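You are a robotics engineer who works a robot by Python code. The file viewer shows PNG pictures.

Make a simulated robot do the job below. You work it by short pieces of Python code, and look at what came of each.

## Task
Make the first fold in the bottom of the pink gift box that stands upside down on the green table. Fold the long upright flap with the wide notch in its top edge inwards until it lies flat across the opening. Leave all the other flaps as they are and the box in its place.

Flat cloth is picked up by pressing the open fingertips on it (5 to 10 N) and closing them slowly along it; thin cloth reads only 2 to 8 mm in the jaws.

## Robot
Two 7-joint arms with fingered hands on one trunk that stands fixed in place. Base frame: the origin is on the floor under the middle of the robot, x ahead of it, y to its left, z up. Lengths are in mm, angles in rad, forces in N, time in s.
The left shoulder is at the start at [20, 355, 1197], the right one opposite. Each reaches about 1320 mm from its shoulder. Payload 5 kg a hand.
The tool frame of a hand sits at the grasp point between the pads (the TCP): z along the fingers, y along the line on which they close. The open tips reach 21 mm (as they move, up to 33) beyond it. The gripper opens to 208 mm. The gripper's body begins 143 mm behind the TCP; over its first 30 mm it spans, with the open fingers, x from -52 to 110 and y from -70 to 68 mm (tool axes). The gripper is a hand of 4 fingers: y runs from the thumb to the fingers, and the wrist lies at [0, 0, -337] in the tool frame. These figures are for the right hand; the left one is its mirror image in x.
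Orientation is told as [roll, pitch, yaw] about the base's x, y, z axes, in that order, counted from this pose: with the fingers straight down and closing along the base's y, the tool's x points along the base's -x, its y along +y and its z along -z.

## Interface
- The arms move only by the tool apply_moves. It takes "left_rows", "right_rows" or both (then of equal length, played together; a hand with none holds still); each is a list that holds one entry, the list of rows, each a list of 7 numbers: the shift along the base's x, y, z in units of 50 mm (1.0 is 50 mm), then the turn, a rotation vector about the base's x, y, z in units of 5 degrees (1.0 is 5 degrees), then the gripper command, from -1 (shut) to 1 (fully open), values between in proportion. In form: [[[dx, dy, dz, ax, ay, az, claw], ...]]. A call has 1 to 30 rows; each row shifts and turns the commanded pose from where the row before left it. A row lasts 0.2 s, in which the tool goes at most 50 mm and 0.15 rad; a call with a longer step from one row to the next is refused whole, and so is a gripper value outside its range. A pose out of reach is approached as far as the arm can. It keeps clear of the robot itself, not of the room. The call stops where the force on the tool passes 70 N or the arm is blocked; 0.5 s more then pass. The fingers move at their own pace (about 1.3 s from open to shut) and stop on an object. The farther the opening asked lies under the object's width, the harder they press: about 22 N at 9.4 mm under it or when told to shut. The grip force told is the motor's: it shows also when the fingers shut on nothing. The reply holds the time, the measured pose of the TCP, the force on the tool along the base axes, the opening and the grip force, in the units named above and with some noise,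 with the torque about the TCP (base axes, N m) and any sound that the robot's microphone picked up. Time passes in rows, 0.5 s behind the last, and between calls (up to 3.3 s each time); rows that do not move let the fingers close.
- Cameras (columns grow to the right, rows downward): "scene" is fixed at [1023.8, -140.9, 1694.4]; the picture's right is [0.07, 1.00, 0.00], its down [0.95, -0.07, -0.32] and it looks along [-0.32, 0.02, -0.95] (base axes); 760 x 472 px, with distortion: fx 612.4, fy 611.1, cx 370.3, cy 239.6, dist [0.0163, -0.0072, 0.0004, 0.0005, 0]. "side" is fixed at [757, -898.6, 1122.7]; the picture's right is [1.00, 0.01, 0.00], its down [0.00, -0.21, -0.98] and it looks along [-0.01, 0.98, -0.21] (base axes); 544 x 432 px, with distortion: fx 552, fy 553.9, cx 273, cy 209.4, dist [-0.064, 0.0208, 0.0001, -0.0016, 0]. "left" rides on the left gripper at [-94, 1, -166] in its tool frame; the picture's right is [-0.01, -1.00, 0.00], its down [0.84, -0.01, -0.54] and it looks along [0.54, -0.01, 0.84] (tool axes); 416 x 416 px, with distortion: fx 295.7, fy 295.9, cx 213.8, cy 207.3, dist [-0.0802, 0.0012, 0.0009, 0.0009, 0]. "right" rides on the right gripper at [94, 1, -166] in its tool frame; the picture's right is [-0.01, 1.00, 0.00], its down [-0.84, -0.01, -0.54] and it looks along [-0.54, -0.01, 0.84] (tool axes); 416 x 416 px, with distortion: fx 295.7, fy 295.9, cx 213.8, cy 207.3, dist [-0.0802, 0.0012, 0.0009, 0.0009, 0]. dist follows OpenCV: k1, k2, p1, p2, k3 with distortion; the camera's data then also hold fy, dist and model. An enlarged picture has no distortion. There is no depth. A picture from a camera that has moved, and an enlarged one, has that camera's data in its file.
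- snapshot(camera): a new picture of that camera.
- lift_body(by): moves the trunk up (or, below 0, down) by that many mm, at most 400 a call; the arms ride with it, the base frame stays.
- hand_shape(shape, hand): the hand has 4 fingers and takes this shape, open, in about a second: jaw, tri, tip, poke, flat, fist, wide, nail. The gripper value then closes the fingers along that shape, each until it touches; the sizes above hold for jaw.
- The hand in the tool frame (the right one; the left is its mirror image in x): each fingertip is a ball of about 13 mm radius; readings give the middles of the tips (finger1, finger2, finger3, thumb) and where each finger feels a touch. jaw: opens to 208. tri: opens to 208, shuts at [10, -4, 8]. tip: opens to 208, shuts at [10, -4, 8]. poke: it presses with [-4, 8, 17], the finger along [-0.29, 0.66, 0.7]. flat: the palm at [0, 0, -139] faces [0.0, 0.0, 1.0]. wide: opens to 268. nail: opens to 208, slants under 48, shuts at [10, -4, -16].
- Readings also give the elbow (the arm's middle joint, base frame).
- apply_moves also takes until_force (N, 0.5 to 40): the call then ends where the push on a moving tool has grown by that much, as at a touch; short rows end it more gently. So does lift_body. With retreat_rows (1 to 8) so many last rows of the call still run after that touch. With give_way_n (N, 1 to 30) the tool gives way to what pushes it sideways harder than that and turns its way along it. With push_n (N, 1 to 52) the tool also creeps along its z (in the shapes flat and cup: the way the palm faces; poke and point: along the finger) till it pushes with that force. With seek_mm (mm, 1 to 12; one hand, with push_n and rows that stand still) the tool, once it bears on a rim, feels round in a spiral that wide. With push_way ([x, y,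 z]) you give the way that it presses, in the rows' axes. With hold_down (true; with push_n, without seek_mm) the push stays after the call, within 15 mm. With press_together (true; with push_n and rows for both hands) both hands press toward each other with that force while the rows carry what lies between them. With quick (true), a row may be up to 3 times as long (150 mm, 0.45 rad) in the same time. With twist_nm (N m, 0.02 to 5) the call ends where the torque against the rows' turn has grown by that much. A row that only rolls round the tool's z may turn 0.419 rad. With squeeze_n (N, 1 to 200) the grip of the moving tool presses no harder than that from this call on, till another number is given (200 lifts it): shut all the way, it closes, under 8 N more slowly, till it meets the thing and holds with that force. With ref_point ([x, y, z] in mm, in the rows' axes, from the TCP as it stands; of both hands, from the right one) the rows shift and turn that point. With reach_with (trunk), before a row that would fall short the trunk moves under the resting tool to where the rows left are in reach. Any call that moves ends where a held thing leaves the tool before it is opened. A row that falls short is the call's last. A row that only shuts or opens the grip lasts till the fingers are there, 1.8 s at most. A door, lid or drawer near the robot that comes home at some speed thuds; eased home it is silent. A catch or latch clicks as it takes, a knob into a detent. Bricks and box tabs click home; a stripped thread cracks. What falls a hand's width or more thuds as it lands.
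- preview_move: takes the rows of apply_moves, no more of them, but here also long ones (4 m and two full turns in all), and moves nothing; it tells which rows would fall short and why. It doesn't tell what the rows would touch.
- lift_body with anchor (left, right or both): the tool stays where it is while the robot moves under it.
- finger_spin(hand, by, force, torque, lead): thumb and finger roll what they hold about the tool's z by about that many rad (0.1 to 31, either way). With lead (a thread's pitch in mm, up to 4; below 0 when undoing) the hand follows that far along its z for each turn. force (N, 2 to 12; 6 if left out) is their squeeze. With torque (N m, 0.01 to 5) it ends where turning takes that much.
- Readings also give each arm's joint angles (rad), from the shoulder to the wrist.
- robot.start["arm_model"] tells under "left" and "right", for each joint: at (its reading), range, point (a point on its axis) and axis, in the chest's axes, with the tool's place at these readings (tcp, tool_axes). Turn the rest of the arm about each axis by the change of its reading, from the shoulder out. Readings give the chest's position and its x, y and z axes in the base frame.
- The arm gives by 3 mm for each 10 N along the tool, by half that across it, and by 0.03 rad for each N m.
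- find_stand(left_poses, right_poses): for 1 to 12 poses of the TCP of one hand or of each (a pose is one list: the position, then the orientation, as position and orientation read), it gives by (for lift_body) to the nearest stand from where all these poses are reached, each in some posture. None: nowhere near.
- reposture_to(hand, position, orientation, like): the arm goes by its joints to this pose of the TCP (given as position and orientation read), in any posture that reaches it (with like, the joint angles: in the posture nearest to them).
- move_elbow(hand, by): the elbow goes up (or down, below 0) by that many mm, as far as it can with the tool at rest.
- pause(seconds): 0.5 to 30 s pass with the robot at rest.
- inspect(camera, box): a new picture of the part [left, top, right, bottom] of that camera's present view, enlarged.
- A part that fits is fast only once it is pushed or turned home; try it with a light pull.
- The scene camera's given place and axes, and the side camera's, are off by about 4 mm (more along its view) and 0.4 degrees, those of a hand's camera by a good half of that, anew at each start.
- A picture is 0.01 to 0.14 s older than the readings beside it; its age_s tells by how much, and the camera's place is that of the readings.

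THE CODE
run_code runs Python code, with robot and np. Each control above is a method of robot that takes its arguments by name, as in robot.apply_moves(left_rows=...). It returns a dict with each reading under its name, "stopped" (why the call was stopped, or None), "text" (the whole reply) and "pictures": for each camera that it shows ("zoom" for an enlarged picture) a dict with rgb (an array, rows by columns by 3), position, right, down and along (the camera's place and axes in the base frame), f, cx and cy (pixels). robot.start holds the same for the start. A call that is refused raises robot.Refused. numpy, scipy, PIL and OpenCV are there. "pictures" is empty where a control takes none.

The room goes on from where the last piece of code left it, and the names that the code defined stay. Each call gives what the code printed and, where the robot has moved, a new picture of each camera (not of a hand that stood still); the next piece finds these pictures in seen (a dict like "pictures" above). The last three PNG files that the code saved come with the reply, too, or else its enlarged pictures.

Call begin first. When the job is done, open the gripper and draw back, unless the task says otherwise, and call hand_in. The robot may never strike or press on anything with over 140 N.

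Request:
begin()

```text
The code runs in /workdir/runs/start0.
clock: 0.0
left_position: [553.5, 142.8, 987.0]
left_orientation: [0.0, 0.0, -0.115]
left_contact_force: [-0.7, 0.6, 0.7]
left_ft_torque: [0.0, -0.03, 0.01]
left_finger_gap: 207.7
left_finger_force: 0.1
left_shape: jaw
left_fingertips: [[-29.4, 116.3, 8.1], [28.8, 116.5, 7.9], [28.2, -116.7, 8.0], [-29.3, -117.4, 7.1]]
left_joint angles: [1.6, 0.559, -1.333, 2.012, -1.438, 1.787, -0.215]
left_elbow: [473.2, 596.2, 1217.3]
right_position: [575.7, -352.4, 1002.2]
right_orientation: [0.0, 0.0, -0.115]
right_contact_force: [-0.4, 0.4, 0.7]
right_ft_torque: [-0.03, 0.0, -0.03]
right_finger_gap: 208.0
right_finger_force: 0.0
right_shape: jaw
right_fingertips: [[28.7, 116.0, 9.3], [-28.9, 116.5, 8.4], [-28.6, -116.0, 8.8], [29.1, -117.6, 7.8]]
right_joint angles: [1.682, 0.956, -1.401, 2.051, -1.391, 1.77, 2.805]
right_elbow: [340.5, -752.2, 1236.3]
trunk travel left (down, up): [-575.0, 46.0]
chest position: [-0.9, 0.3, 1197.3]
chest axes: [[1.0, 0.0, -0.0008], [0.0, 1.0, 0.0], [0.0008, 0.0, 1.0]]
at 0 s; pictures: scene, right, left, side
```

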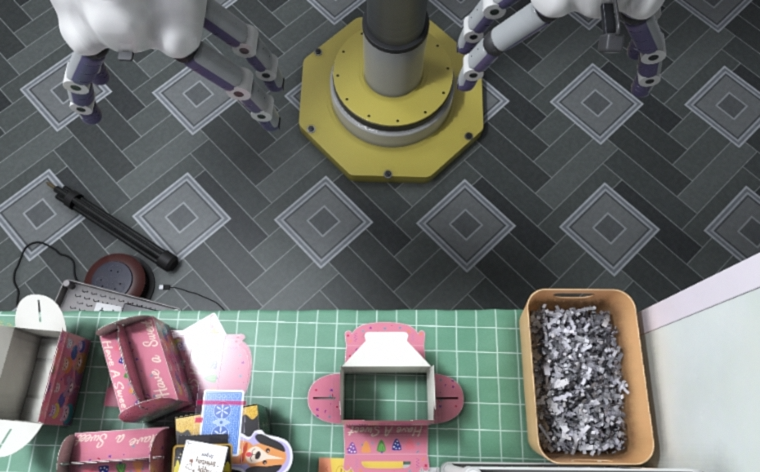

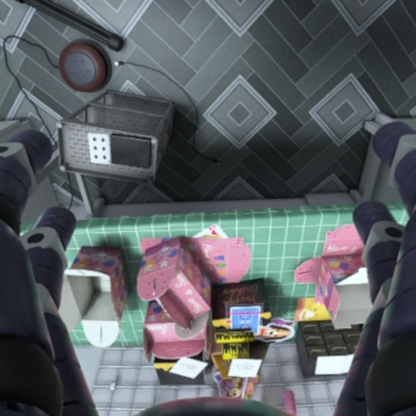

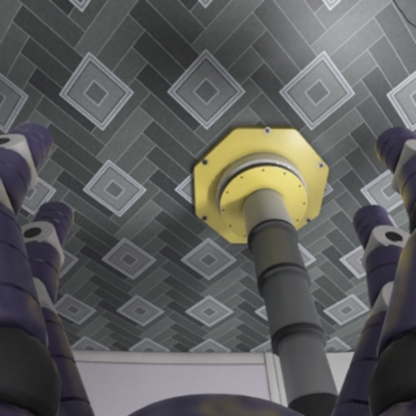

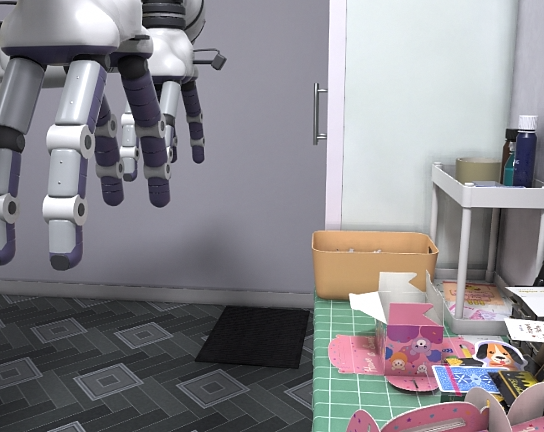

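```python
a=robot.inspect(camera="scene",box=[295,305,475,472])
b=robot.inspect(camera="side",box=[320,255,480,405])
print(a['text']);print(b['text'])
print(robot.start['arm_model'])
for k,v in robot.start['pictures'].items():
    print(k,{kk:vv for kk,vv in v.items() if kk!='rgb'})
```

```text
2.83 times; it has an f, cx and cy of its own
2.85 times; it has an f, cx and cy of its own
{'left': {'at': [1.59994, 0.55903, -1.33378, 2.01289, -1.43885, 1.78722, -0.21537], 'range': [[-1.15192, 2.96706], [-0.40143, 2.56563], [-2.56563, 2.56563], [0.03491, 2.51327], [-2.86234, 2.86234], [-2.00713, 2.00713], [-3.00197, 3.00197]], 'point': [[20.0, 268.6, 0.0], [20.0, 355.3, 0.0], [149.6, 436.4, 3.8], [470.8, 595.0, 21.9], [522.0, 453.4, 59.1], [553.0, 142.6, 127.9], [553.1, 142.5, 72.9]], 'axis': [[0.0, -1.0, 0.0], [-0.0292, 0.0, 0.9996], [-0.8474, -0.5304, -0.0247], [0.1528, -0.199, -0.968], [-0.0972, 0.9717, -0.2151], [0.995, 0.0996, 0.0007], [-0.0007, 0.0004, 1.0]], 'slides': [False, False, False, False, False, False, False], 'tcp': [553.3, 142.4, -209.3], 'tool_axes': [[-0.9933, 0.1153, -0.0007], [0.1153, 0.9933, -0.0003], [0.0007, -0.0004, -1.0]]}, 'right': {'at': [1.6832, 0.95661, -1.40202, 2.05041, -1.39068, 1.76994, 2.80544], 'range': [[-1.15192, 2.96706], [-0.40143, 2.56563], [-2.56563, 2.56563], [0.03491, 2.51327], [-2.86234, 2.86234], [-2.00713, 2.00713], [-3.00197, 3.00197]], 'point': [[20.0, -268.6, 0.0], [20.0, -355.3, 0.0], [107.6, -480.3, 9.9], [340.9, -750.7, 42.5], [437.9, -635.2, 78.9], [575.2, -353.4, 142.3], [575.2, -353.4, 87.3]], 'axis': [[0.0, -1.0, 0.0], [0.1121, 0.0, -0.9937], [0.5727, -0.8172, 0.0646], [-0.2469, -0.0968, 0.9642], [0.4292, 0.8811, 0.1984], [-0.899, 0.438, -0.0004], [0.0006, 0.0004, -1.0]], 'slides': [False, False, False, False, False, False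, False], 'tcp': [575.4, -353.3, -194.8], 'tool_axes': [[-0.9931, 0.117, -0.0006], [0.117, 0.9931, 0.0004], [0.0006, 0.0004, -1.0]]}}
scene {'position': array([1023.8, -140.9, 1694.4]), 'right': array([0.0719, 0.9974, 0.    ]), 'down': array([ 0.9453, -0.0682, -0.3191]), 'along': array([-0.3183,  0.023 , -0.9477]), 'f': 612.4, 'cx': 370.3, 'cy': 239.6, 'fy': 611.1, 'dist': array([ 0.0163, -0.0072,  0.0004,  0.0005,  0.    ]), 'model': 'radial', 'age_s': 0.113}
right {'position': array([ 481.8, -340.4, 1167. ]), 'right': array([ 1.317e-01,  9.913e-01, -1.000e-04]), 'down': array([ 0.835 , -0.1109,  0.539 ]), 'along': array([ 0.5343, -0.071 , -0.8423]), 'f': 295.7, 'cx': 213.8, 'cy': 207.3, 'fy': 295.9, 'dist': array([-0.0802,  0.0012,  0.0009,  0.0009,  0.    ]), 'model': 'radial', 'age_s': 0.138}
left {'position': array([ 647.1,  132.9, 1151.9]), 'right': array([-0.1011, -0.9949,  0.001 ]), 'down': array([-0.8385,  0.0858,  0.5381]), 'along': array([-0.5354,  0.0535, -0.8429]), 'f': 295.7, 'cx': 213.8, 'cy': 207.3, 'fy': 295.9, 'dist': array([-0.0802,  0.0012,  0.0009,  0.0009,  0.    ]), 'model': 'radial', 'age_s': 0.117}
side {'position': array([ 757. , -898.6, 1122.7]), 'right': array([1.    , 0.0089, 0.    ]), 'down': array([ 0.0019, -0.2135, -0.9769]), 'along': array([-0.0087,  0.9769, -0.2135]), 'f': 552.0, 'cx': 273.0, 'cy': 209.4, 'fy': 553.9, 'dist': array([-0.064 ,  0.0208,  0.0001, -0.0016,  0.    ]), 'model': 'radial', 'age_s': 0.126}
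at 0 s; pictures: 002_zoom.png, 003_zoom.png
```

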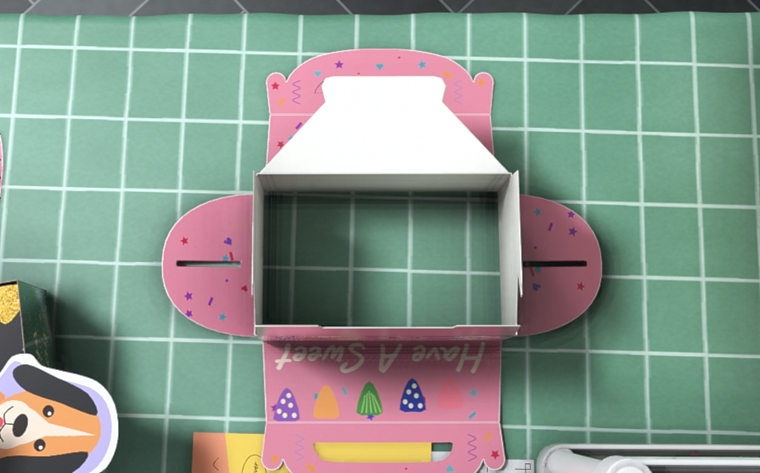

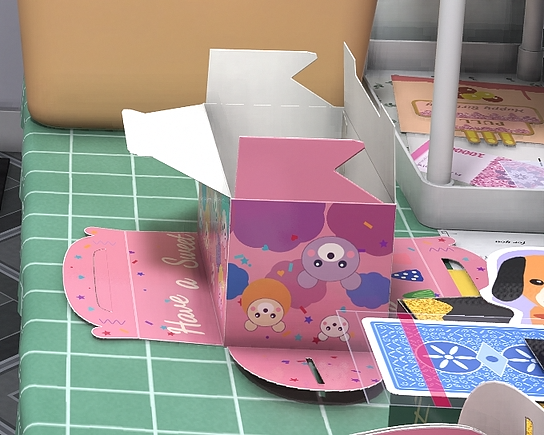

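```python
import cv2
from PIL import Image
Z1=a['pictures']['zoom'];Z2=b['pictures']['zoom']
print({k:v for k,v in Z1.items() if k!='rgb'});print({k:v for k,v in Z2.items() if k!='rgb'})
c=robot.inspect(camera="scene",box=[330,350,450,440])
d=robot.inspect(camera="side",box=[365,262,455,340])
Z3=c['pictures']['zoom'];Z4=d['pictures']['zoom']
print(Z3['rgb'].shape,Z4['rgb'].shape)
def up(P,name,s=2):
    im=Image.fromarray(P['rgb']);im=im.resize((im.width*s,im.height*s),Image.BICUBIC);im.save(name)
up(Z3,'z3.png');up(Z4,'z4.png')
```

```text
{'position': array([1023.8, -140.9, 1694.4]), 'right': array([0.0719, 0.9974, 0.    ]), 'down': array([ 0.9453, -0.0682, -0.3191]), 'along': array([-0.3183,  0.023 , -0.9477]), 'f': 1735.1, 'cx': 338.4, 'cy': -185.7, 'age_s': 0.113}
{'position': array([ 757. , -898.6, 1122.7]), 'right': array([1.    , 0.0089, 0.    ]), 'down': array([ 0.0019, -0.2135, -0.9769]), 'along': array([-0.0087,  0.9769, -0.2135]), 'f': 1571.8, 'cx': -95.3, 'cy': -129.6, 'age_s': 0.126}
(473, 760, 3) (435, 544, 3)
at 0 s; pictures: z3.png, z4.png
```

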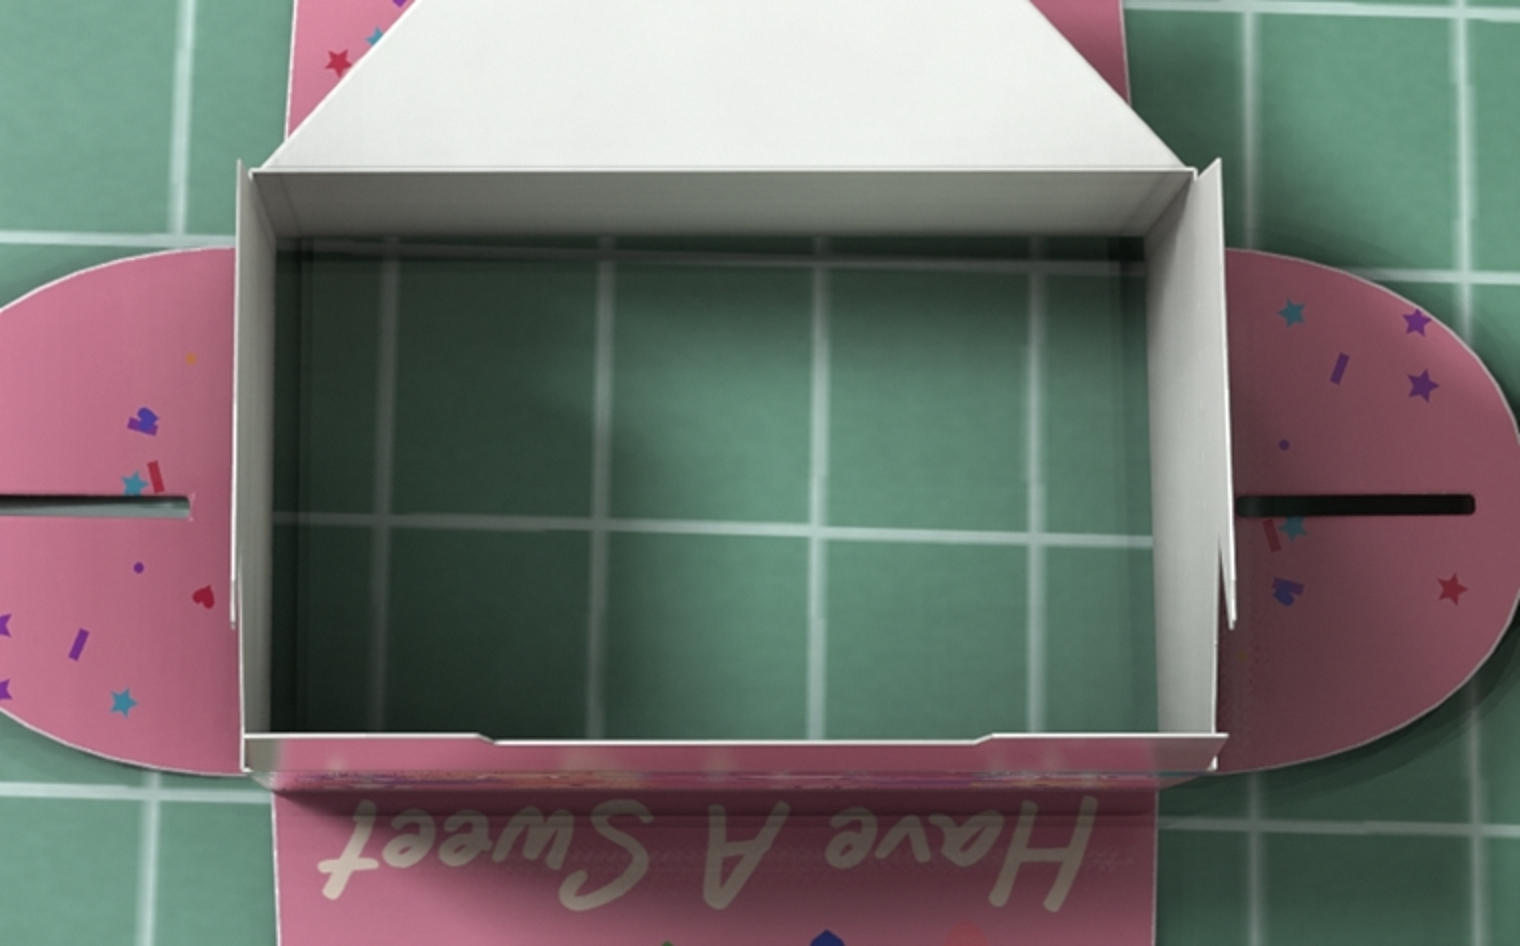

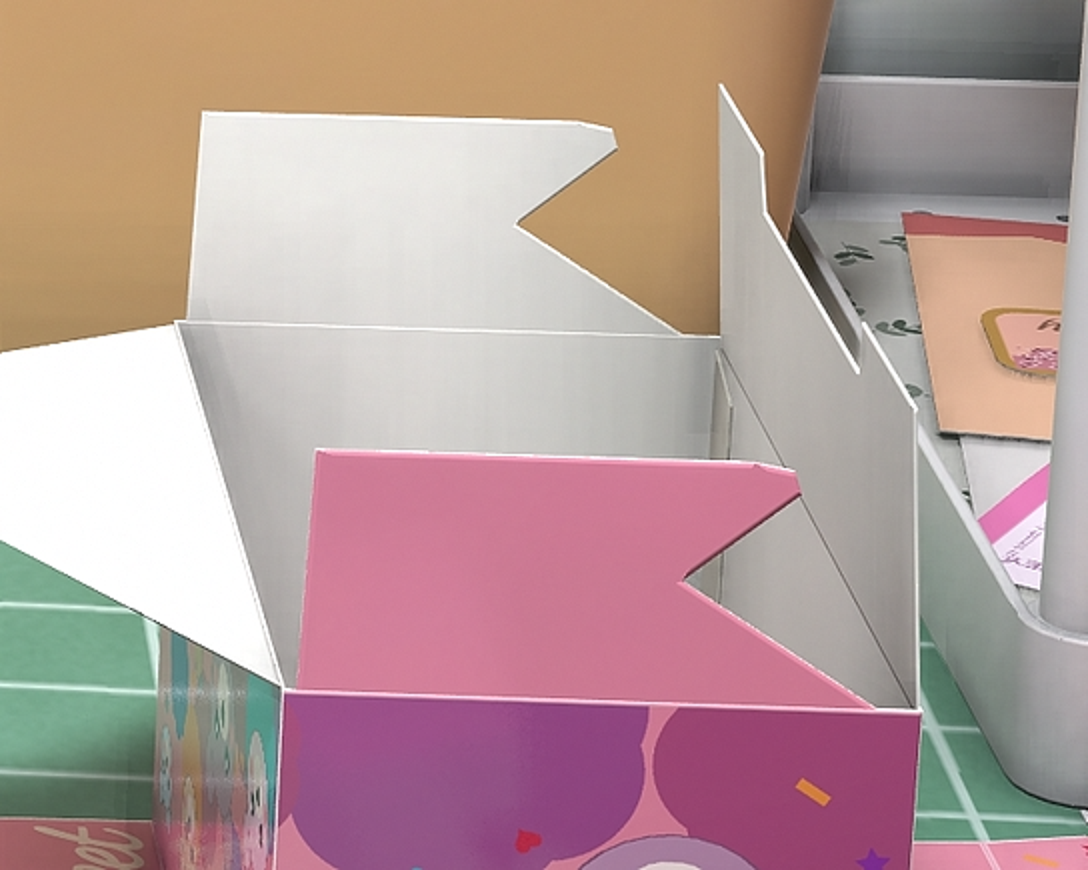

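```python
def ray(P,u,v,s=1):
    u=(u+0.5)/s-0.5; v=(v+0.5)/s-0.5
    if 'dist' in P and P.get('dist') is not None:
        K=np.array([[P['f'],0,P['cx']],[0,P.get('fy',P['f']),P['cy']],[0,0,1]])
        x,y=cv2.undistortPoints(np.array([[[u,v]]],float),K,np.array(P['dist'],float))[0,0]
    else:
        x=(u-P['cx'])/P['f'];y=(v-P['cy'])/P.get('fy',P['f'])
    d=np.array(P['along'])+x*np.array(P['right'])+y*np.array(P['down'])
    return np.array(P['position'],float),d/np.linalg.norm(d)
def tri(*rs):
    A=np.zeros((3,3));B=np.zeros(3)
    for o,d in rs:
        M=np.eye(3)-np.outer(d,d);A+=M;B+=M@o
    p=np.linalg.solve(A,B)
    return p,[round(float(np.linalg.norm((np.eye(3)-np.outer(d,d))@(p-o))),1) for o,d in rs]
def onz(r,z):
    o,d=r;return o+d*(z-o[2])/d[2]
def proj(P,p):
    q=np.array(p,float)-P['position'];z=q@P['along'];x=q@P['right']/z;y=q@P['down']/z
    if P.get('dist') is not None:
        k1,k2,p1,p2,k3=P['dist'];r2=x*x+y*y;f=1+k1*r2+k2*r2*r2
        x,y=x*f+2*p1*x*y+p2*(r2+2*x*x),y*f+p1*(r2+2*y*y)+2*p2*x*y
    return np.array([P['cx']+P['f']*x,P['cy']+P.get('fy',P['f'])*y])
np.set_printoptions(precision=1,suppress=True)
pts={'rim near right(-y)':((251,172),(283,688)),'rim near left(+y)':((1196,170),(177,321)),
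'rim far right':((245,769),(921,712)),'rim far left':((1215,769),(720,338)),
'flap top right':((245,736),(916,408)),'flap top left':((1227,735),(721,85)),
'notch top right':((478,736),(865,323)),'notch bot right':((495,742),(858,373)),
'notch top left':((992,736),(763,152)),'notch bot left':((976,742),(766,212)),
'side R top near':((239,160),(317,451)),'side L top near':((1220,159),(203,112)),
'side R tip':((233,627),(800,493)),'side L tip':((1233,627),(617,147))}
G={}
for k,(p,q) in pts.items():
    G[k],e=tri(ray(Z3,*p,2),ray(Z4,*q,2));print(k,G[k],e)
print('near flap tip',tri(ray(Z1,327,77),ray(Z2,130,153)),tri(ray(Z1,440,77),ray(Z2,123,110)))
print('bottom near right',tri(ray(Z1,264,193),ray(Z2,226,346)))
print('slot end',tri(ray(Z1,177,264),ray(Z2,321,383)))
```

```text
rim near right(-y) [ 912.  -174.3  799.2] [0.6, 0.6]
rim near left(+y) [921.2 -45.1 799.9] [0.6, 0.6]
rim far right [ 991.  -179.7  798.9] [0.1, 0.1]
rim far left [999.9 -50.8 799.7] [0.3, 0.3]
flap top right [ 988.3 -177.7  838.9] [0.0, 0.0]
flap top left [997.  -52.8 839.5] [0.2, 0.2]
notch top right [ 990.5 -148.1  839. ] [0.0, 0.0]
notch bot right [ 990.9 -146.   831.2] [0.2, 0.2]
notch top left [995.  -82.7 839.6] [0.2, 0.2]
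notch bot left [995.4 -84.3 831.3] [0.1, 0.1]
side R top near [ 914.6 -174.6  831.6] [0.4, 0.4]
side L top near [923.7 -45.3 832.5] [0.6, 0.6]
side R tip [ 974.2 -179.   828. ] [0.1, 0.1]
side L tip [983.4 -49.5 828.8] [0.3, 0.3]
near flap tip (array([ 866.9, -135.4,  806.6]), [0.3, 0.3]) (array([871. , -77.5, 807.8]), [0.7, 0.7])
bottom near right (array([ 913., -174.,  719.]), [0.4, 0.4])
slot end (array([ 948.3, -222.8,  727.3]), [0.5, 0.5])
at 0 s; pictures: none, as the robot has not moved
```

```python
e=robot.inspect(camera="side",box=[300,100,544,400]);Z5=e['pictures']['zoom'];up(Z5,'z5.png')
f=robot.inspect(camera="scene",box=[400,330,680,472]);Z6=f['pictures']['zoom'];up(Z6,'z6.png')
for pitch in [0,-0.3,-0.5,-0.8]:
    for yaw in [0,1.57]:
        try:
            r=robot.find_stand(right_poses=[[1015,-115,830,0,pitch,yaw]]);print(pitch,yaw,r['text'])
        except Exception as ex: print(ex)
```

```text
0 0 by: None
0 1.57 by: None
-0.3 0 by: 0.0
-0.3 1.57 by: None
-0.5 0 by: 0.0
-0.5 1.57 by: None
-0.8 0 by: -100.0
-0.8 1.57 by: None
at 0 s; pictures: scene, side, z5.png, z6.png
```

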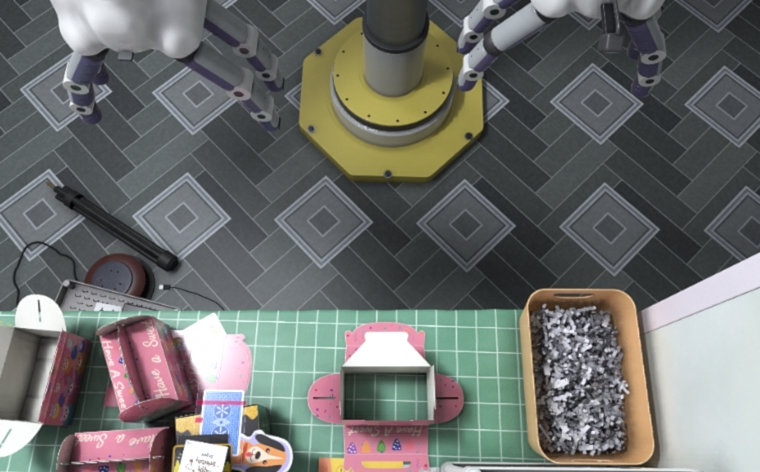

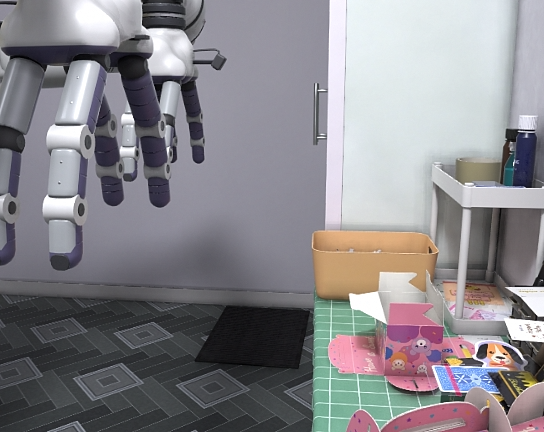

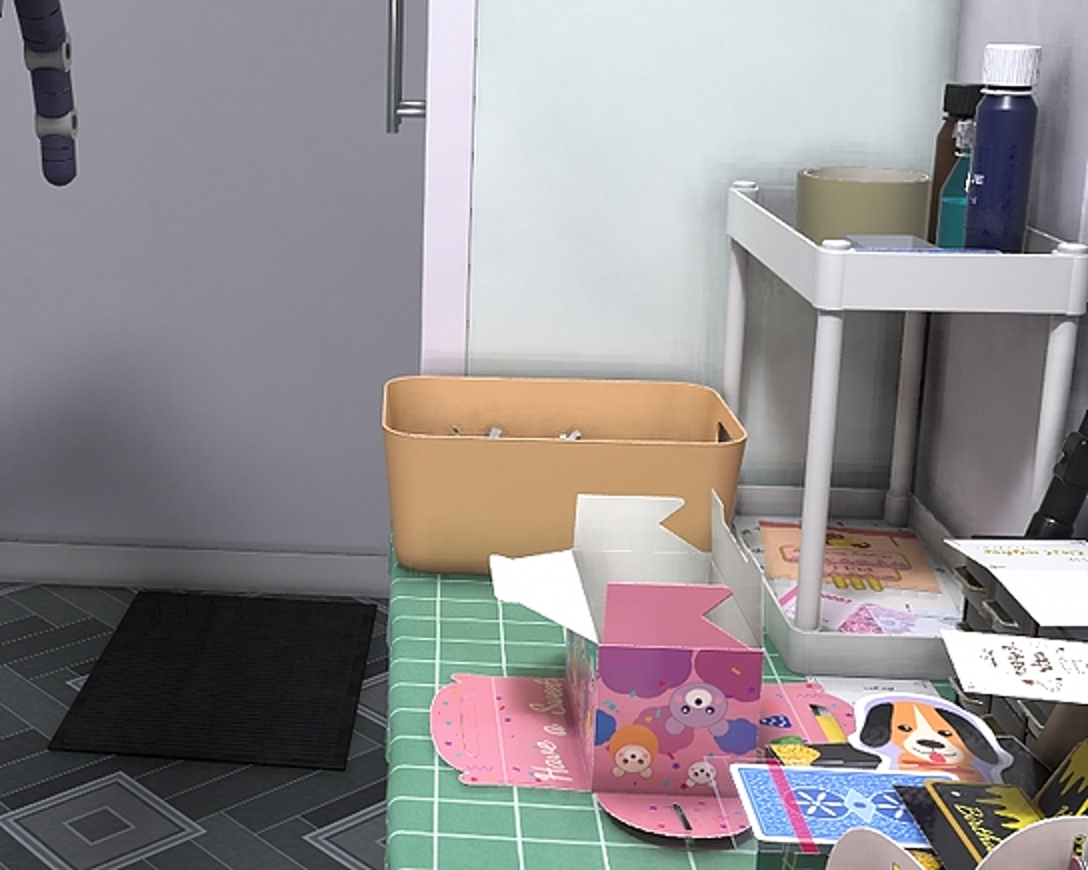

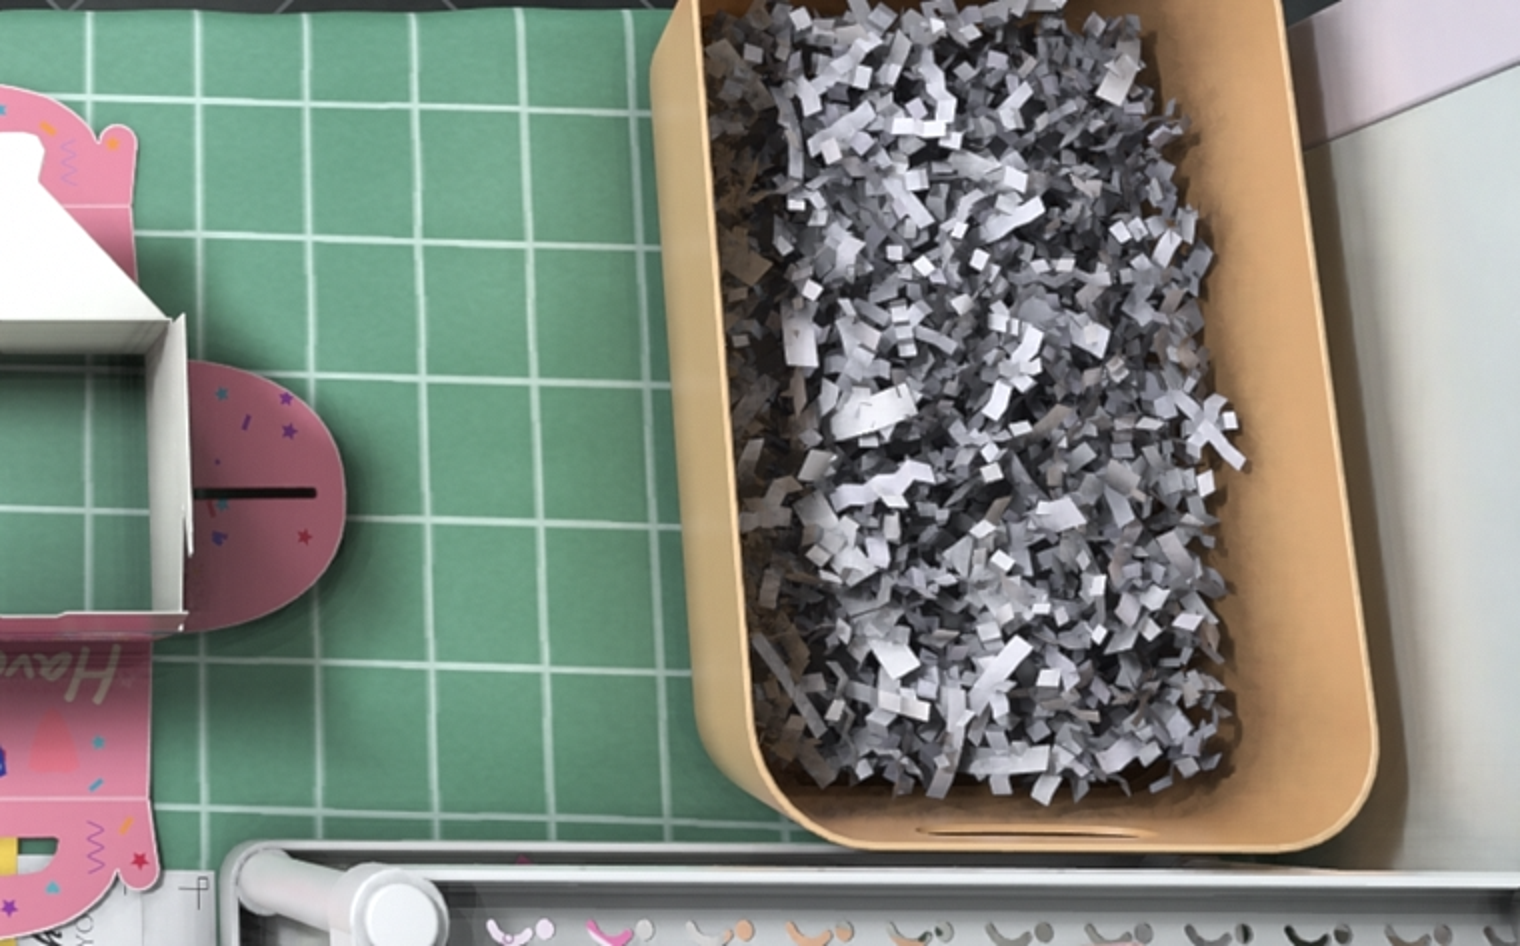

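```python
print('rack pole top',tri(ray(Z6,400,915,2),ray(Z5,836,243,2)))
print('basket corner',tri(ray(Z6,790,815,2),ray(Z5,735,440,2)))
for nm,p in {'near flap end':(380,50),'near ear R':(275,73),'near ear L':(483,73),'crease R':(270,115),'crease L':(492,115),'L tip':(602,264),'R tip':(163,264),'far crease':(380,423),'table edge':(380,13)}.items():
    print(nm,onz(ray(Z1,*p),720))
print('ear R',tri(ray(Z1,275,74),ray(Z2,93,334)),'ear L',tri(ray(Z1,483,74),ray(Z2,84,230)))
r=robot.hand_shape(shape='poke',hand='right');print(r['text'])
r=robot.hand_shape(shape='poke',hand='left');print(r['text'])
```

```text
rack pole top (array([1063. ,  -30.7,  975.7]), [0.4, 0.4])
basket corner (array([1052.9,   91.7,  824.1]), [2.1, 2.1])
near flap end [ 838.8 -103.9  720. ]
near ear R [ 847.6 -164.   720. ]
near ear L [856. -47. 720.]
crease R [ 871.  -168.2  720. ]
crease L [879.9 -44.3 720. ]
L tip [964.8   7.4 720. ]
R tip [ 947.6 -231.2  720. ]
far crease [1037.6 -119.8  720. ]
table edge [ 817.6 -102.2  720. ]
ear R (array([ 847.4, -163.9,  719.7]), [0.7, 0.7]) ear L (array([855.4, -46.9, 721.7]), [1.5, 1.5])
clock: 1.6
left_position: [553.6, 142.7, 987.0]
left_orientation: [0.0, 0.0, -0.115]
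left_contact_force: [0.1, -0.2, 0.0]
left_ft_torque: [0.01, 0.0, 0.01]
left_finger_gap: 207.7
left_finger_force: 0.1
left_shape: jaw
left_fingertips: [[-29.4, 116.3, 8.1], [28.8, 116.5, 7.9], [28.2, -116.7, 8.0], [-29.3, -117.4, 7.1]]
left_joint angles: [1.6, 0.559, -1.333, 2.012, -1.438, 1.787, -0.215]
left_elbow: [473.2, 596.2, 1217.3]
right_position: [575.8, -352.5, 1002.3]
right_orientation: [0.0, 0.0, -0.115]
right_contact_force: [-0.4, -0.4, 0.5]
right_ft_torque: [-0.01, 0.01, 0.02]
right_finger_gap: 0.0
right_finger_force: 0.0
right_shape: poke
right_fingertips: [[28.5, 14.0, -51.0], [-29.3, 14.8, -48.0], [-28.6, -14.5, -48.8], [2.2, 5.0, 7.9]]
right_joint angles: [1.682, 0.956, -1.401, 2.051, -1.391, 1.77, 2.805]
right_elbow: [340.1, -751.6, 1239.7]
trunk travel left (down, up): [-575.0, 46.0]
chest position: [-0.9, 0.3, 1197.3]
chest axes: [[1.0, 0.0, -0.0008], [0.0, 1.0, 0.0], [0.0008, 0.0, 1.0]]
clock: 3.2
left_position: [553.6, 142.7, 987.1]
left_orientation: [0.0, 0.0, -0.115]
left_contact_force: [0.3, -0.3, 0.4]
left_ft_torque: [-0.01, 0.01, -0.02]
left_finger_gap: 0.0
left_finger_force: 0.0
left_shape: poke
left_fingertips: [[-29.0, 16.0, -49.3], [28.3, 16.1, -48.8], [29.5, -16.2, -49.0], [-2.5, 3.4, 8.9]]
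left_joint angles: [1.6, 0.559, -1.333, 2.012, -1.438, 1.787, -0.216]
left_elbow: [473.2, 596.2, 1217.3]
right_position: [575.8, -352.5, 1002.2]
right_orientation: [0.0, 0.0, -0.115]
right_contact_force: [-0.2, -0.5, -0.3]
right_ft_torque: [0.01, -0.05, -0.01]
right_finger_gap: 0.0
right_finger_force: 0.1
right_shape: poke
right_fingertips: [[28.9, 17.7, -52.9], [-28.6, 17.7, -53.8], [-28.9, -17.6, -52.9], [0.2, -0.3, 8.1]]
right_joint angles: [1.682, 0.956, -1.401, 2.051, -1.391, 1.77, 2.805]
right_elbow: [339.9, -749.9, 1238.6]
trunk travel left (down, up): [-575.0, 46.0]
chest position: [-0.9, 0.3, 1197.3]
chest axes: [[1.0, 0.0, -0.0008], [0.0, 1.0, 0.0], [0.0008, 0.0, 1.0]]
at 3 s; pictures: scene, right, left, side
```

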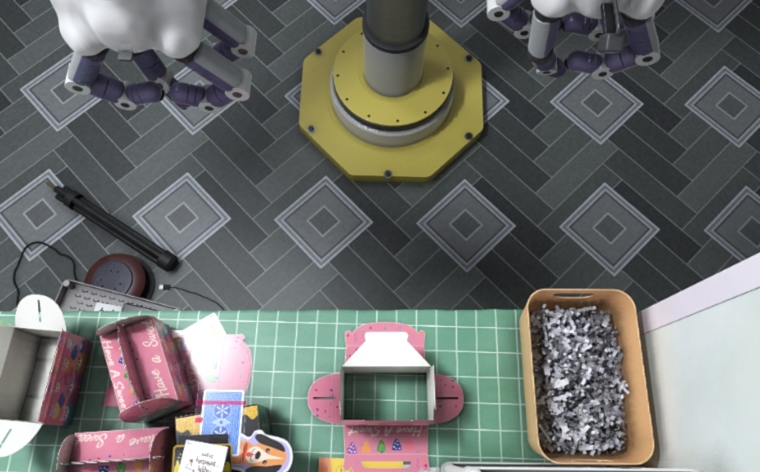

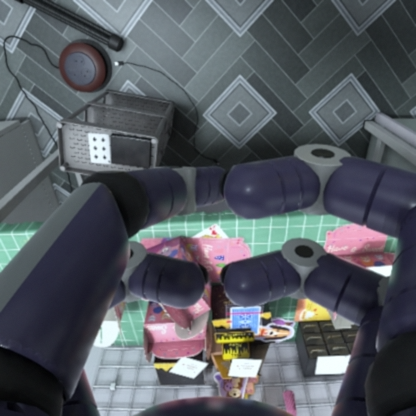

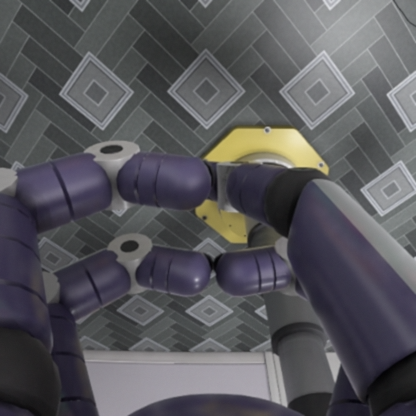

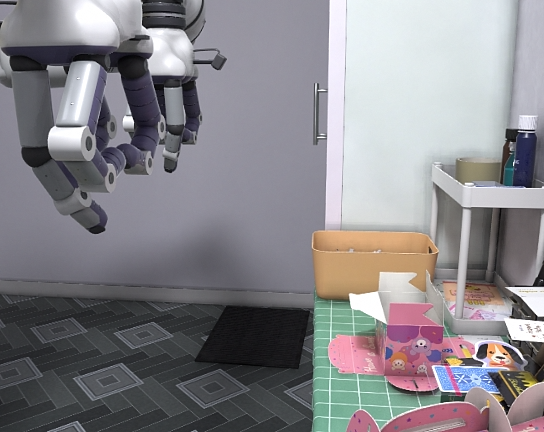

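```python
e=robot.inspect(camera="side",box=[0,20,240,250]);up(e['pictures']['zoom'],'h1.png');H1=e['pictures']['zoom']
f=robot.inspect(camera="scene",box=[40,0,280,130]);up(f['pictures']['zoom'],'h2.png');H2=f['pictures']['zoom']
print(r.keys())
```

```text
dict_keys(['stopped', 'text', 'clock', 'left_position', 'left_orientation', 'left_contact_force', 'left_ft_torque', 'left_finger_gap', 'left_finger_force', 'left_shape', 'left_fingertips', 'left_joint angles', 'left_elbow', 'right_position', 'right_orientation', 'right_contact_force', 'right_ft_torque', 'right_finger_gap', 'right_finger_force', 'right_shape', 'right_fingertips', 'right_joint angles', 'right_elbow', 'trunk travel left (down, up)', 'chest position', 'chest axes', 'pictures'])
at 3 s; pictures: h1.png, h2.png
```

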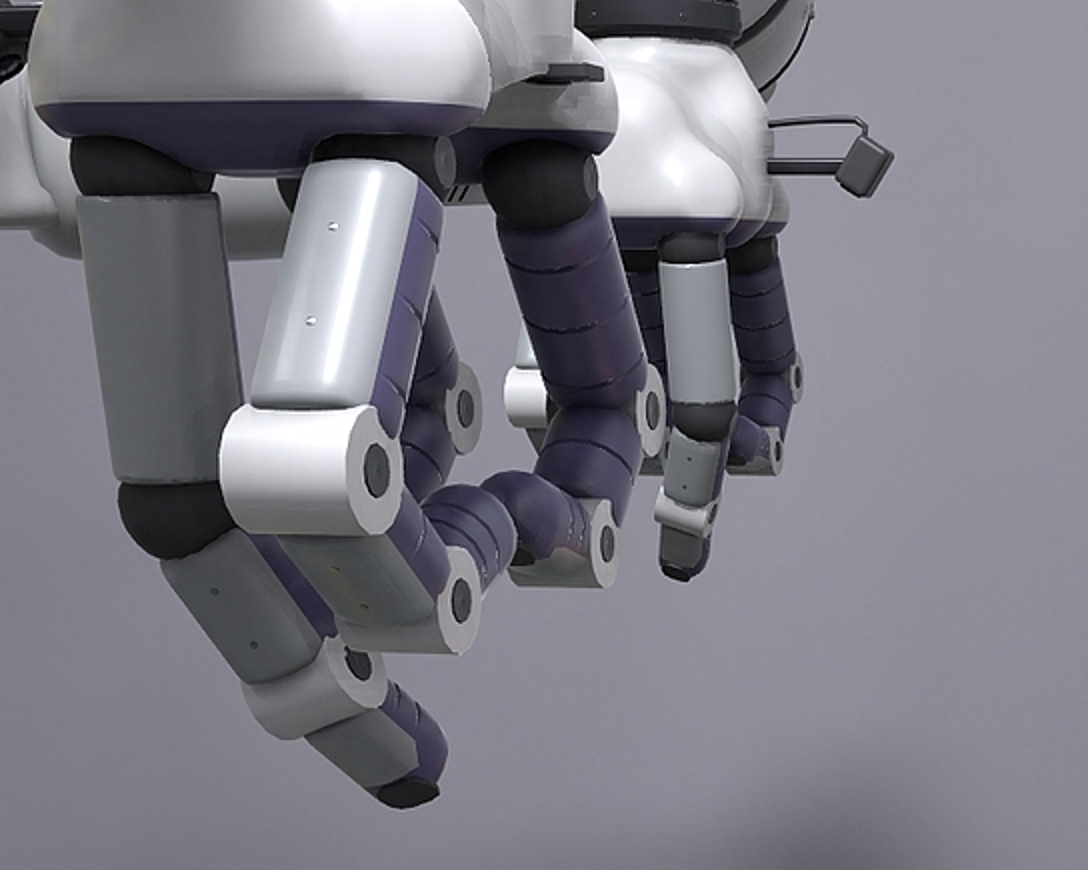

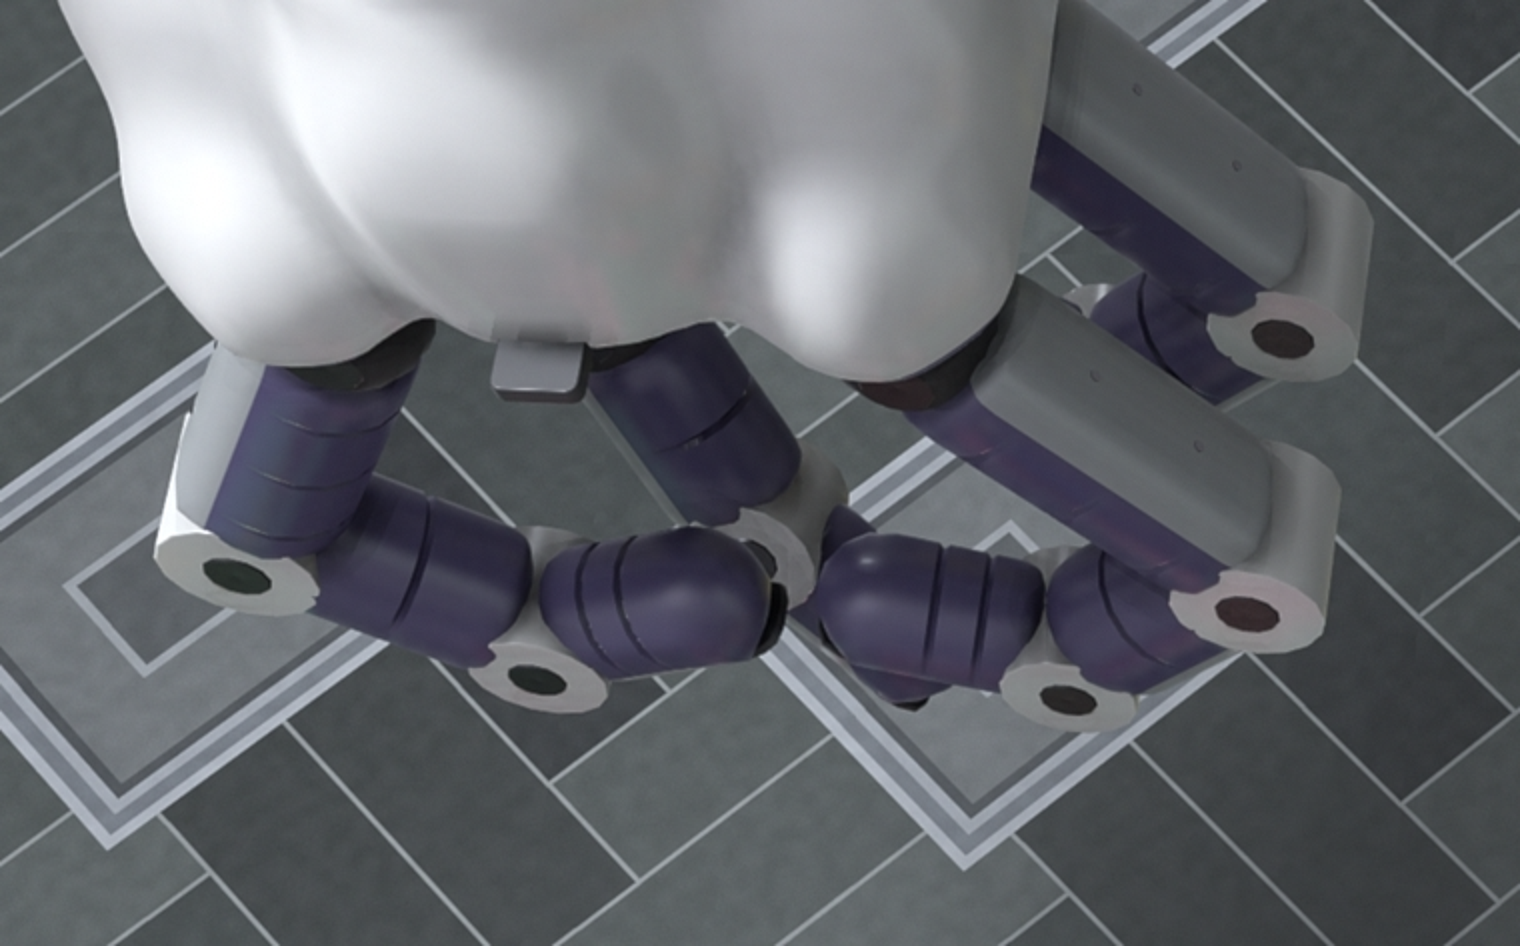

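```python
from scipy.spatial.transform import Rotation as Rot
R0=np.diag([-1.,1,-1])
def Rof(o): return Rot.from_euler('xyz',o).as_matrix()@R0
def Oof(R): return Rot.from_matrix(R@R0.T).as_euler('xyz')
S=dict(r)
def upd(res):
    global S
    S={**S,**{k:v for k,v in res.items() if k!='pictures'}}
    return res
def pose(h): return np.array(S[h+'_position'],float),Rof(S[h+'_orientation'])
def rows_to(p0,Ra,p1,Rb,step=30,astep=0.1,claw=-1):
    rv=Rot.from_matrix(Rb@Ra.T).as_rotvec();dp=np.array(p1)-p0
    n=max(1,int(np.ceil(max(np.linalg.norm(dp)/step,np.linalg.norm(rv)/astep))))
    return [list(map(float,np.r_[dp/n/50,np.degrees(rv)/n/5,claw])) for _ in range(n)]
def brief(res,h='right'):
    print('t',res.get('clock'),'stop',res['stopped'],'pos',res[h+'_position'],'ori',res[h+'_orientation'],'F',res[h+'_contact_force'],'tips',res[h+'_fingertips'][3])
    for l in res['text'].split('\n'):
        if any(w in l for w in ['touch','sound','short','heard']): print('  ',l)
Hr=G['rim far right'];Hl=G['rim far left']
tdir=(Hl-Hr);tdir[2]=0;tdir/=np.linalg.norm(tdir);n=np.array([tdir[1],-tdir[0],0]);zz=np.array([0,0,1.])
Hm=(Hr+Hl)/2
def RA(th):
    th=np.radians(th);z=np.sin(th)*n-np.cos(th)*zz;y=-n*np.cos(th)-zz*np.sin(th);return np.c_[np.cross(y,z),y,z]
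print(Hm,np.round(n,3).tolist(),np.round(Oof(RA(14)),3).tolist())
p0,Ra=pose('right')
rows=rows_to(p0,Ra,[900,-160,980],RA(14),step=25,astep=0.08);print(len(rows))
print(robot.preview_move(right_rows=[rows])['text'])
for th in [8,10,12,14]:
    rr=rows_to(p0,Ra,[900,-160,980],RA(th),step=250,astep=0.8)+rows_to(np.array([900,-160,980.]),RA(th),[1015,-120,880],RA(th),step=50)+rows_to(np.array([1015,-120,880.]),RA(th),[1015,-120,830],RA(th),step=50)
    print(th,robot.preview_move(right_rows=[rr])['text'])
```

```text
[ 995.4 -115.2  799.3] [0.998, -0.069, 0.0] [-0.244, 0.0, 1.502]
21
every row is in reach
right fingertips at the last pose, as now bent (base frame): [[867.0, -187.0, 1026.0], [871.0, -129.0, 1026.0], [905.0, -132.0, 1035.0], [901.0, -160.0, 971.0]]
8 every row is in reach
right fingertips at the last pose, as now bent (base frame): [[987.0, -148.0, 880.0], [991.0, -90.0, 880.0], [1027.0, -92.0, 885.0], [1016.0, -121.0, 822.0]]
10 every row is in reach
right fingertips at the last pose, as now bent (base frame): [[986.0, -148.0, 879.0], [990.0, -90.0, 879.0], [1025.0, -92.0, 885.0], [1016.0, -121.0, 822.0]]
12 every row is in reach
right fingertips at the last pose, as now bent (base frame): [[984.0, -148.0, 878.0], [988.0, -90.0, 878.0], [1023.0, -92.0, 885.0], [1016.0, -121.0, 822.0]]
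14 every row is in reach
right fingertips at the last pose, as now bent (base frame): [[982.0, -147.0, 877.0], [986.0, -90.0, 877.0], [1021.0, -92.0, 886.0], [1016.0, -121.0, 822.0]]
at 3 s; pictures: scene, side
```

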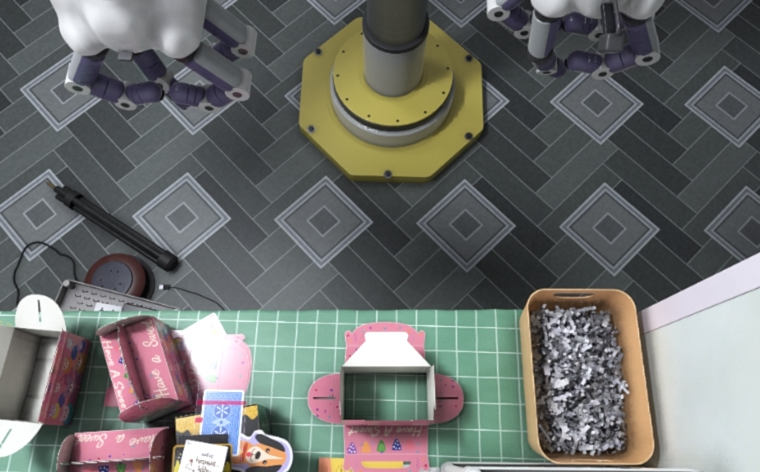

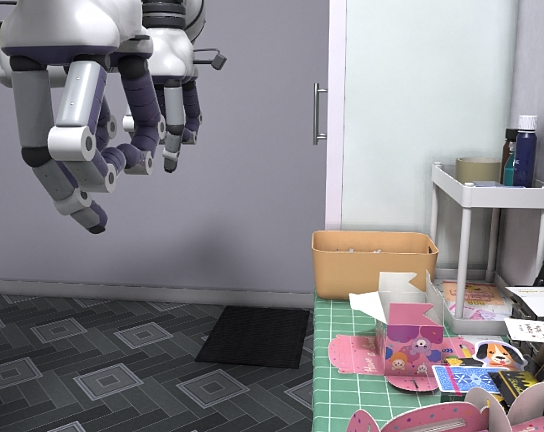

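```python
RT=RA(11)
p0,Ra=pose('right')
rows=rows_to(p0,Ra,[900,-160,980],RT,step=25,astep=0.08,claw=1)
r=upd(robot.apply_moves(right_rows=[rows]));print(r['text'])
```

```text
clock: 7.9
left_position: [553.7, 142.7, 986.9]
left_orientation: [0.0, 0.0, -0.115]
left_contact_force: [0.1, -1.3, -0.3]
left_ft_torque: [0.0, 0.02, -0.01]
left_finger_gap: 0.0
left_finger_force: 0.0
left_shape: poke
left_fingertips: [[-29.1, 17.3, -53.0], [28.8, 16.6, -53.0], [29.1, -17.1, -53.0], [-0.3, -0.1, 7.8]]
left_joint angles: [1.604, 0.559, -1.332, 2.011, -1.435, 1.791, -0.215]
left_elbow: [472.5, 594.9, 1216.5]
right_position: [897.8, -157.3, 978.4]
right_orientation: [-0.183, 0.002, 1.5]
right_contact_force: [-0.5, -0.2, -0.7]
right_ft_torque: [-0.04, -0.08, -0.05]
right_finger_gap: 0.0
right_finger_force: 0.0
right_shape: poke
right_fingertips: [[28.9, 17.7, -52.9], [-28.6, 17.7, -53.8], [-28.9, -17.6, -52.9], [0.2, -0.3, 8.1]]
right_joint angles: [1.665, 0.337, -1.482, 1.21, -1.682, 1.609, 0.937]
right_elbow: [511.0, -487.2, 1244.5]
right joints allow a turn about the tool's z of: [2.094, -3.84]
trunk travel left (down, up): [-575.0, 46.0]
chest position: [0.2, 0.9, 1193.2]
chest axes: [[1.0, 0.0, -0.0009], [0.0, 1.0, 0.0002], [0.0009, -0.0002, 1.0]]
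at 8 s; pictures: scene, right, side
```

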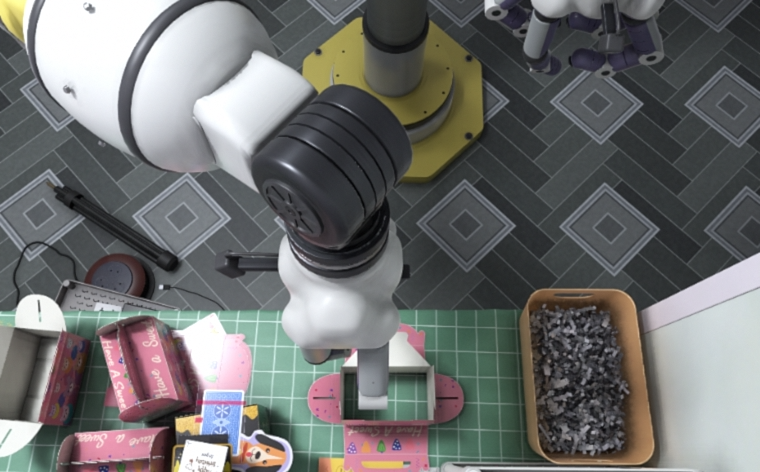

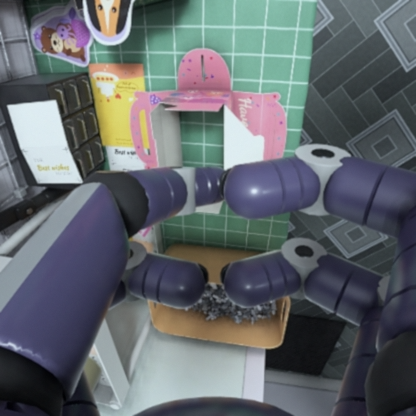

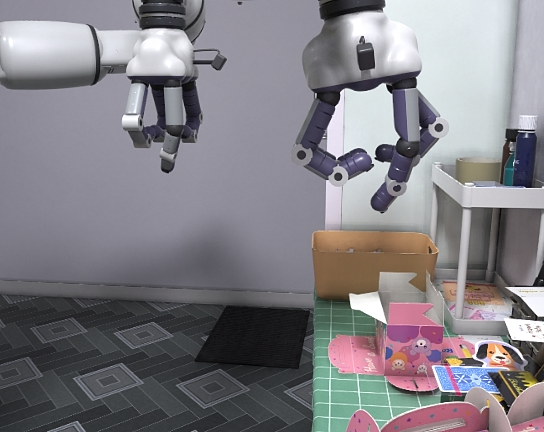

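```python
TIP=np.array([0.2,-0.3,8.1])
def tip():
    p,R=pose('right');return p+R@np.array(S['right_fingertips'][3])
def goto_tip(c,R=None,step=15,**kw):
    R=RT if R is None else R
    p0,Ra=pose('right')
    rows=rows_to(p0,Ra,np.array(c)-R@TIP,R,step=step,astep=0.05,claw=1)
    res=upd(robot.apply_moves(right_rows=[rows],**kw));brief(res);print(' tip',tip(),'rel',rel(tip()));return res
def rel(p):
    q=np.array(p)-Hm;return np.array([q@n,q@tdir,q[2]])
def ab(a,b,c): return Hm+a*n+b*tdir+c*zz
def side(name='s.png',box=[340,215,480,385],mark=True,s=2):
    P=robot.inspect(camera='side',box=box)['pictures']['zoom']
    im=cv2.resize(P['rgb'],None,fx=s,fy=s,interpolation=cv2.INTER_CUBIC)
    if mark:
        c=tip();uv=(proj(P,c)+0.5)*s-0.5;rad=13*P['f']/((c-P['position'])@P['along'])*s
        cv2.circle(im,tuple(int(round(x)) for x in uv),int(round(rad)),(255,255,0),1,cv2.LINE_AA)
        for k in ['rim near right(-y)','rim near left(+y)','rim far right','rim far left']:
            uv=(proj(P,G[k])+0.5)*s-0.5;cv2.circle(im,tuple(int(round(x)) for x in uv),3,(0,0,255),1,cv2.LINE_AA)
    Image.fromarray(im).save(name);return P
r=goto_tip(ab(0,-6,90))
P=side(box=[330,170,500,340])
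```

```text
t 10.2 stop None pos [994.4, -124.2, 898.6] ori [-0.19, 0.001, 1.504] F [-0.7, 1.0, -0.3] tips [0.2, -0.3, 8.1]
 tip [ 996.2 -124.5  890.7] rel [ 1.4 -9.2 91.4]
at 10 s; pictures: scene, right, side, s.png
```

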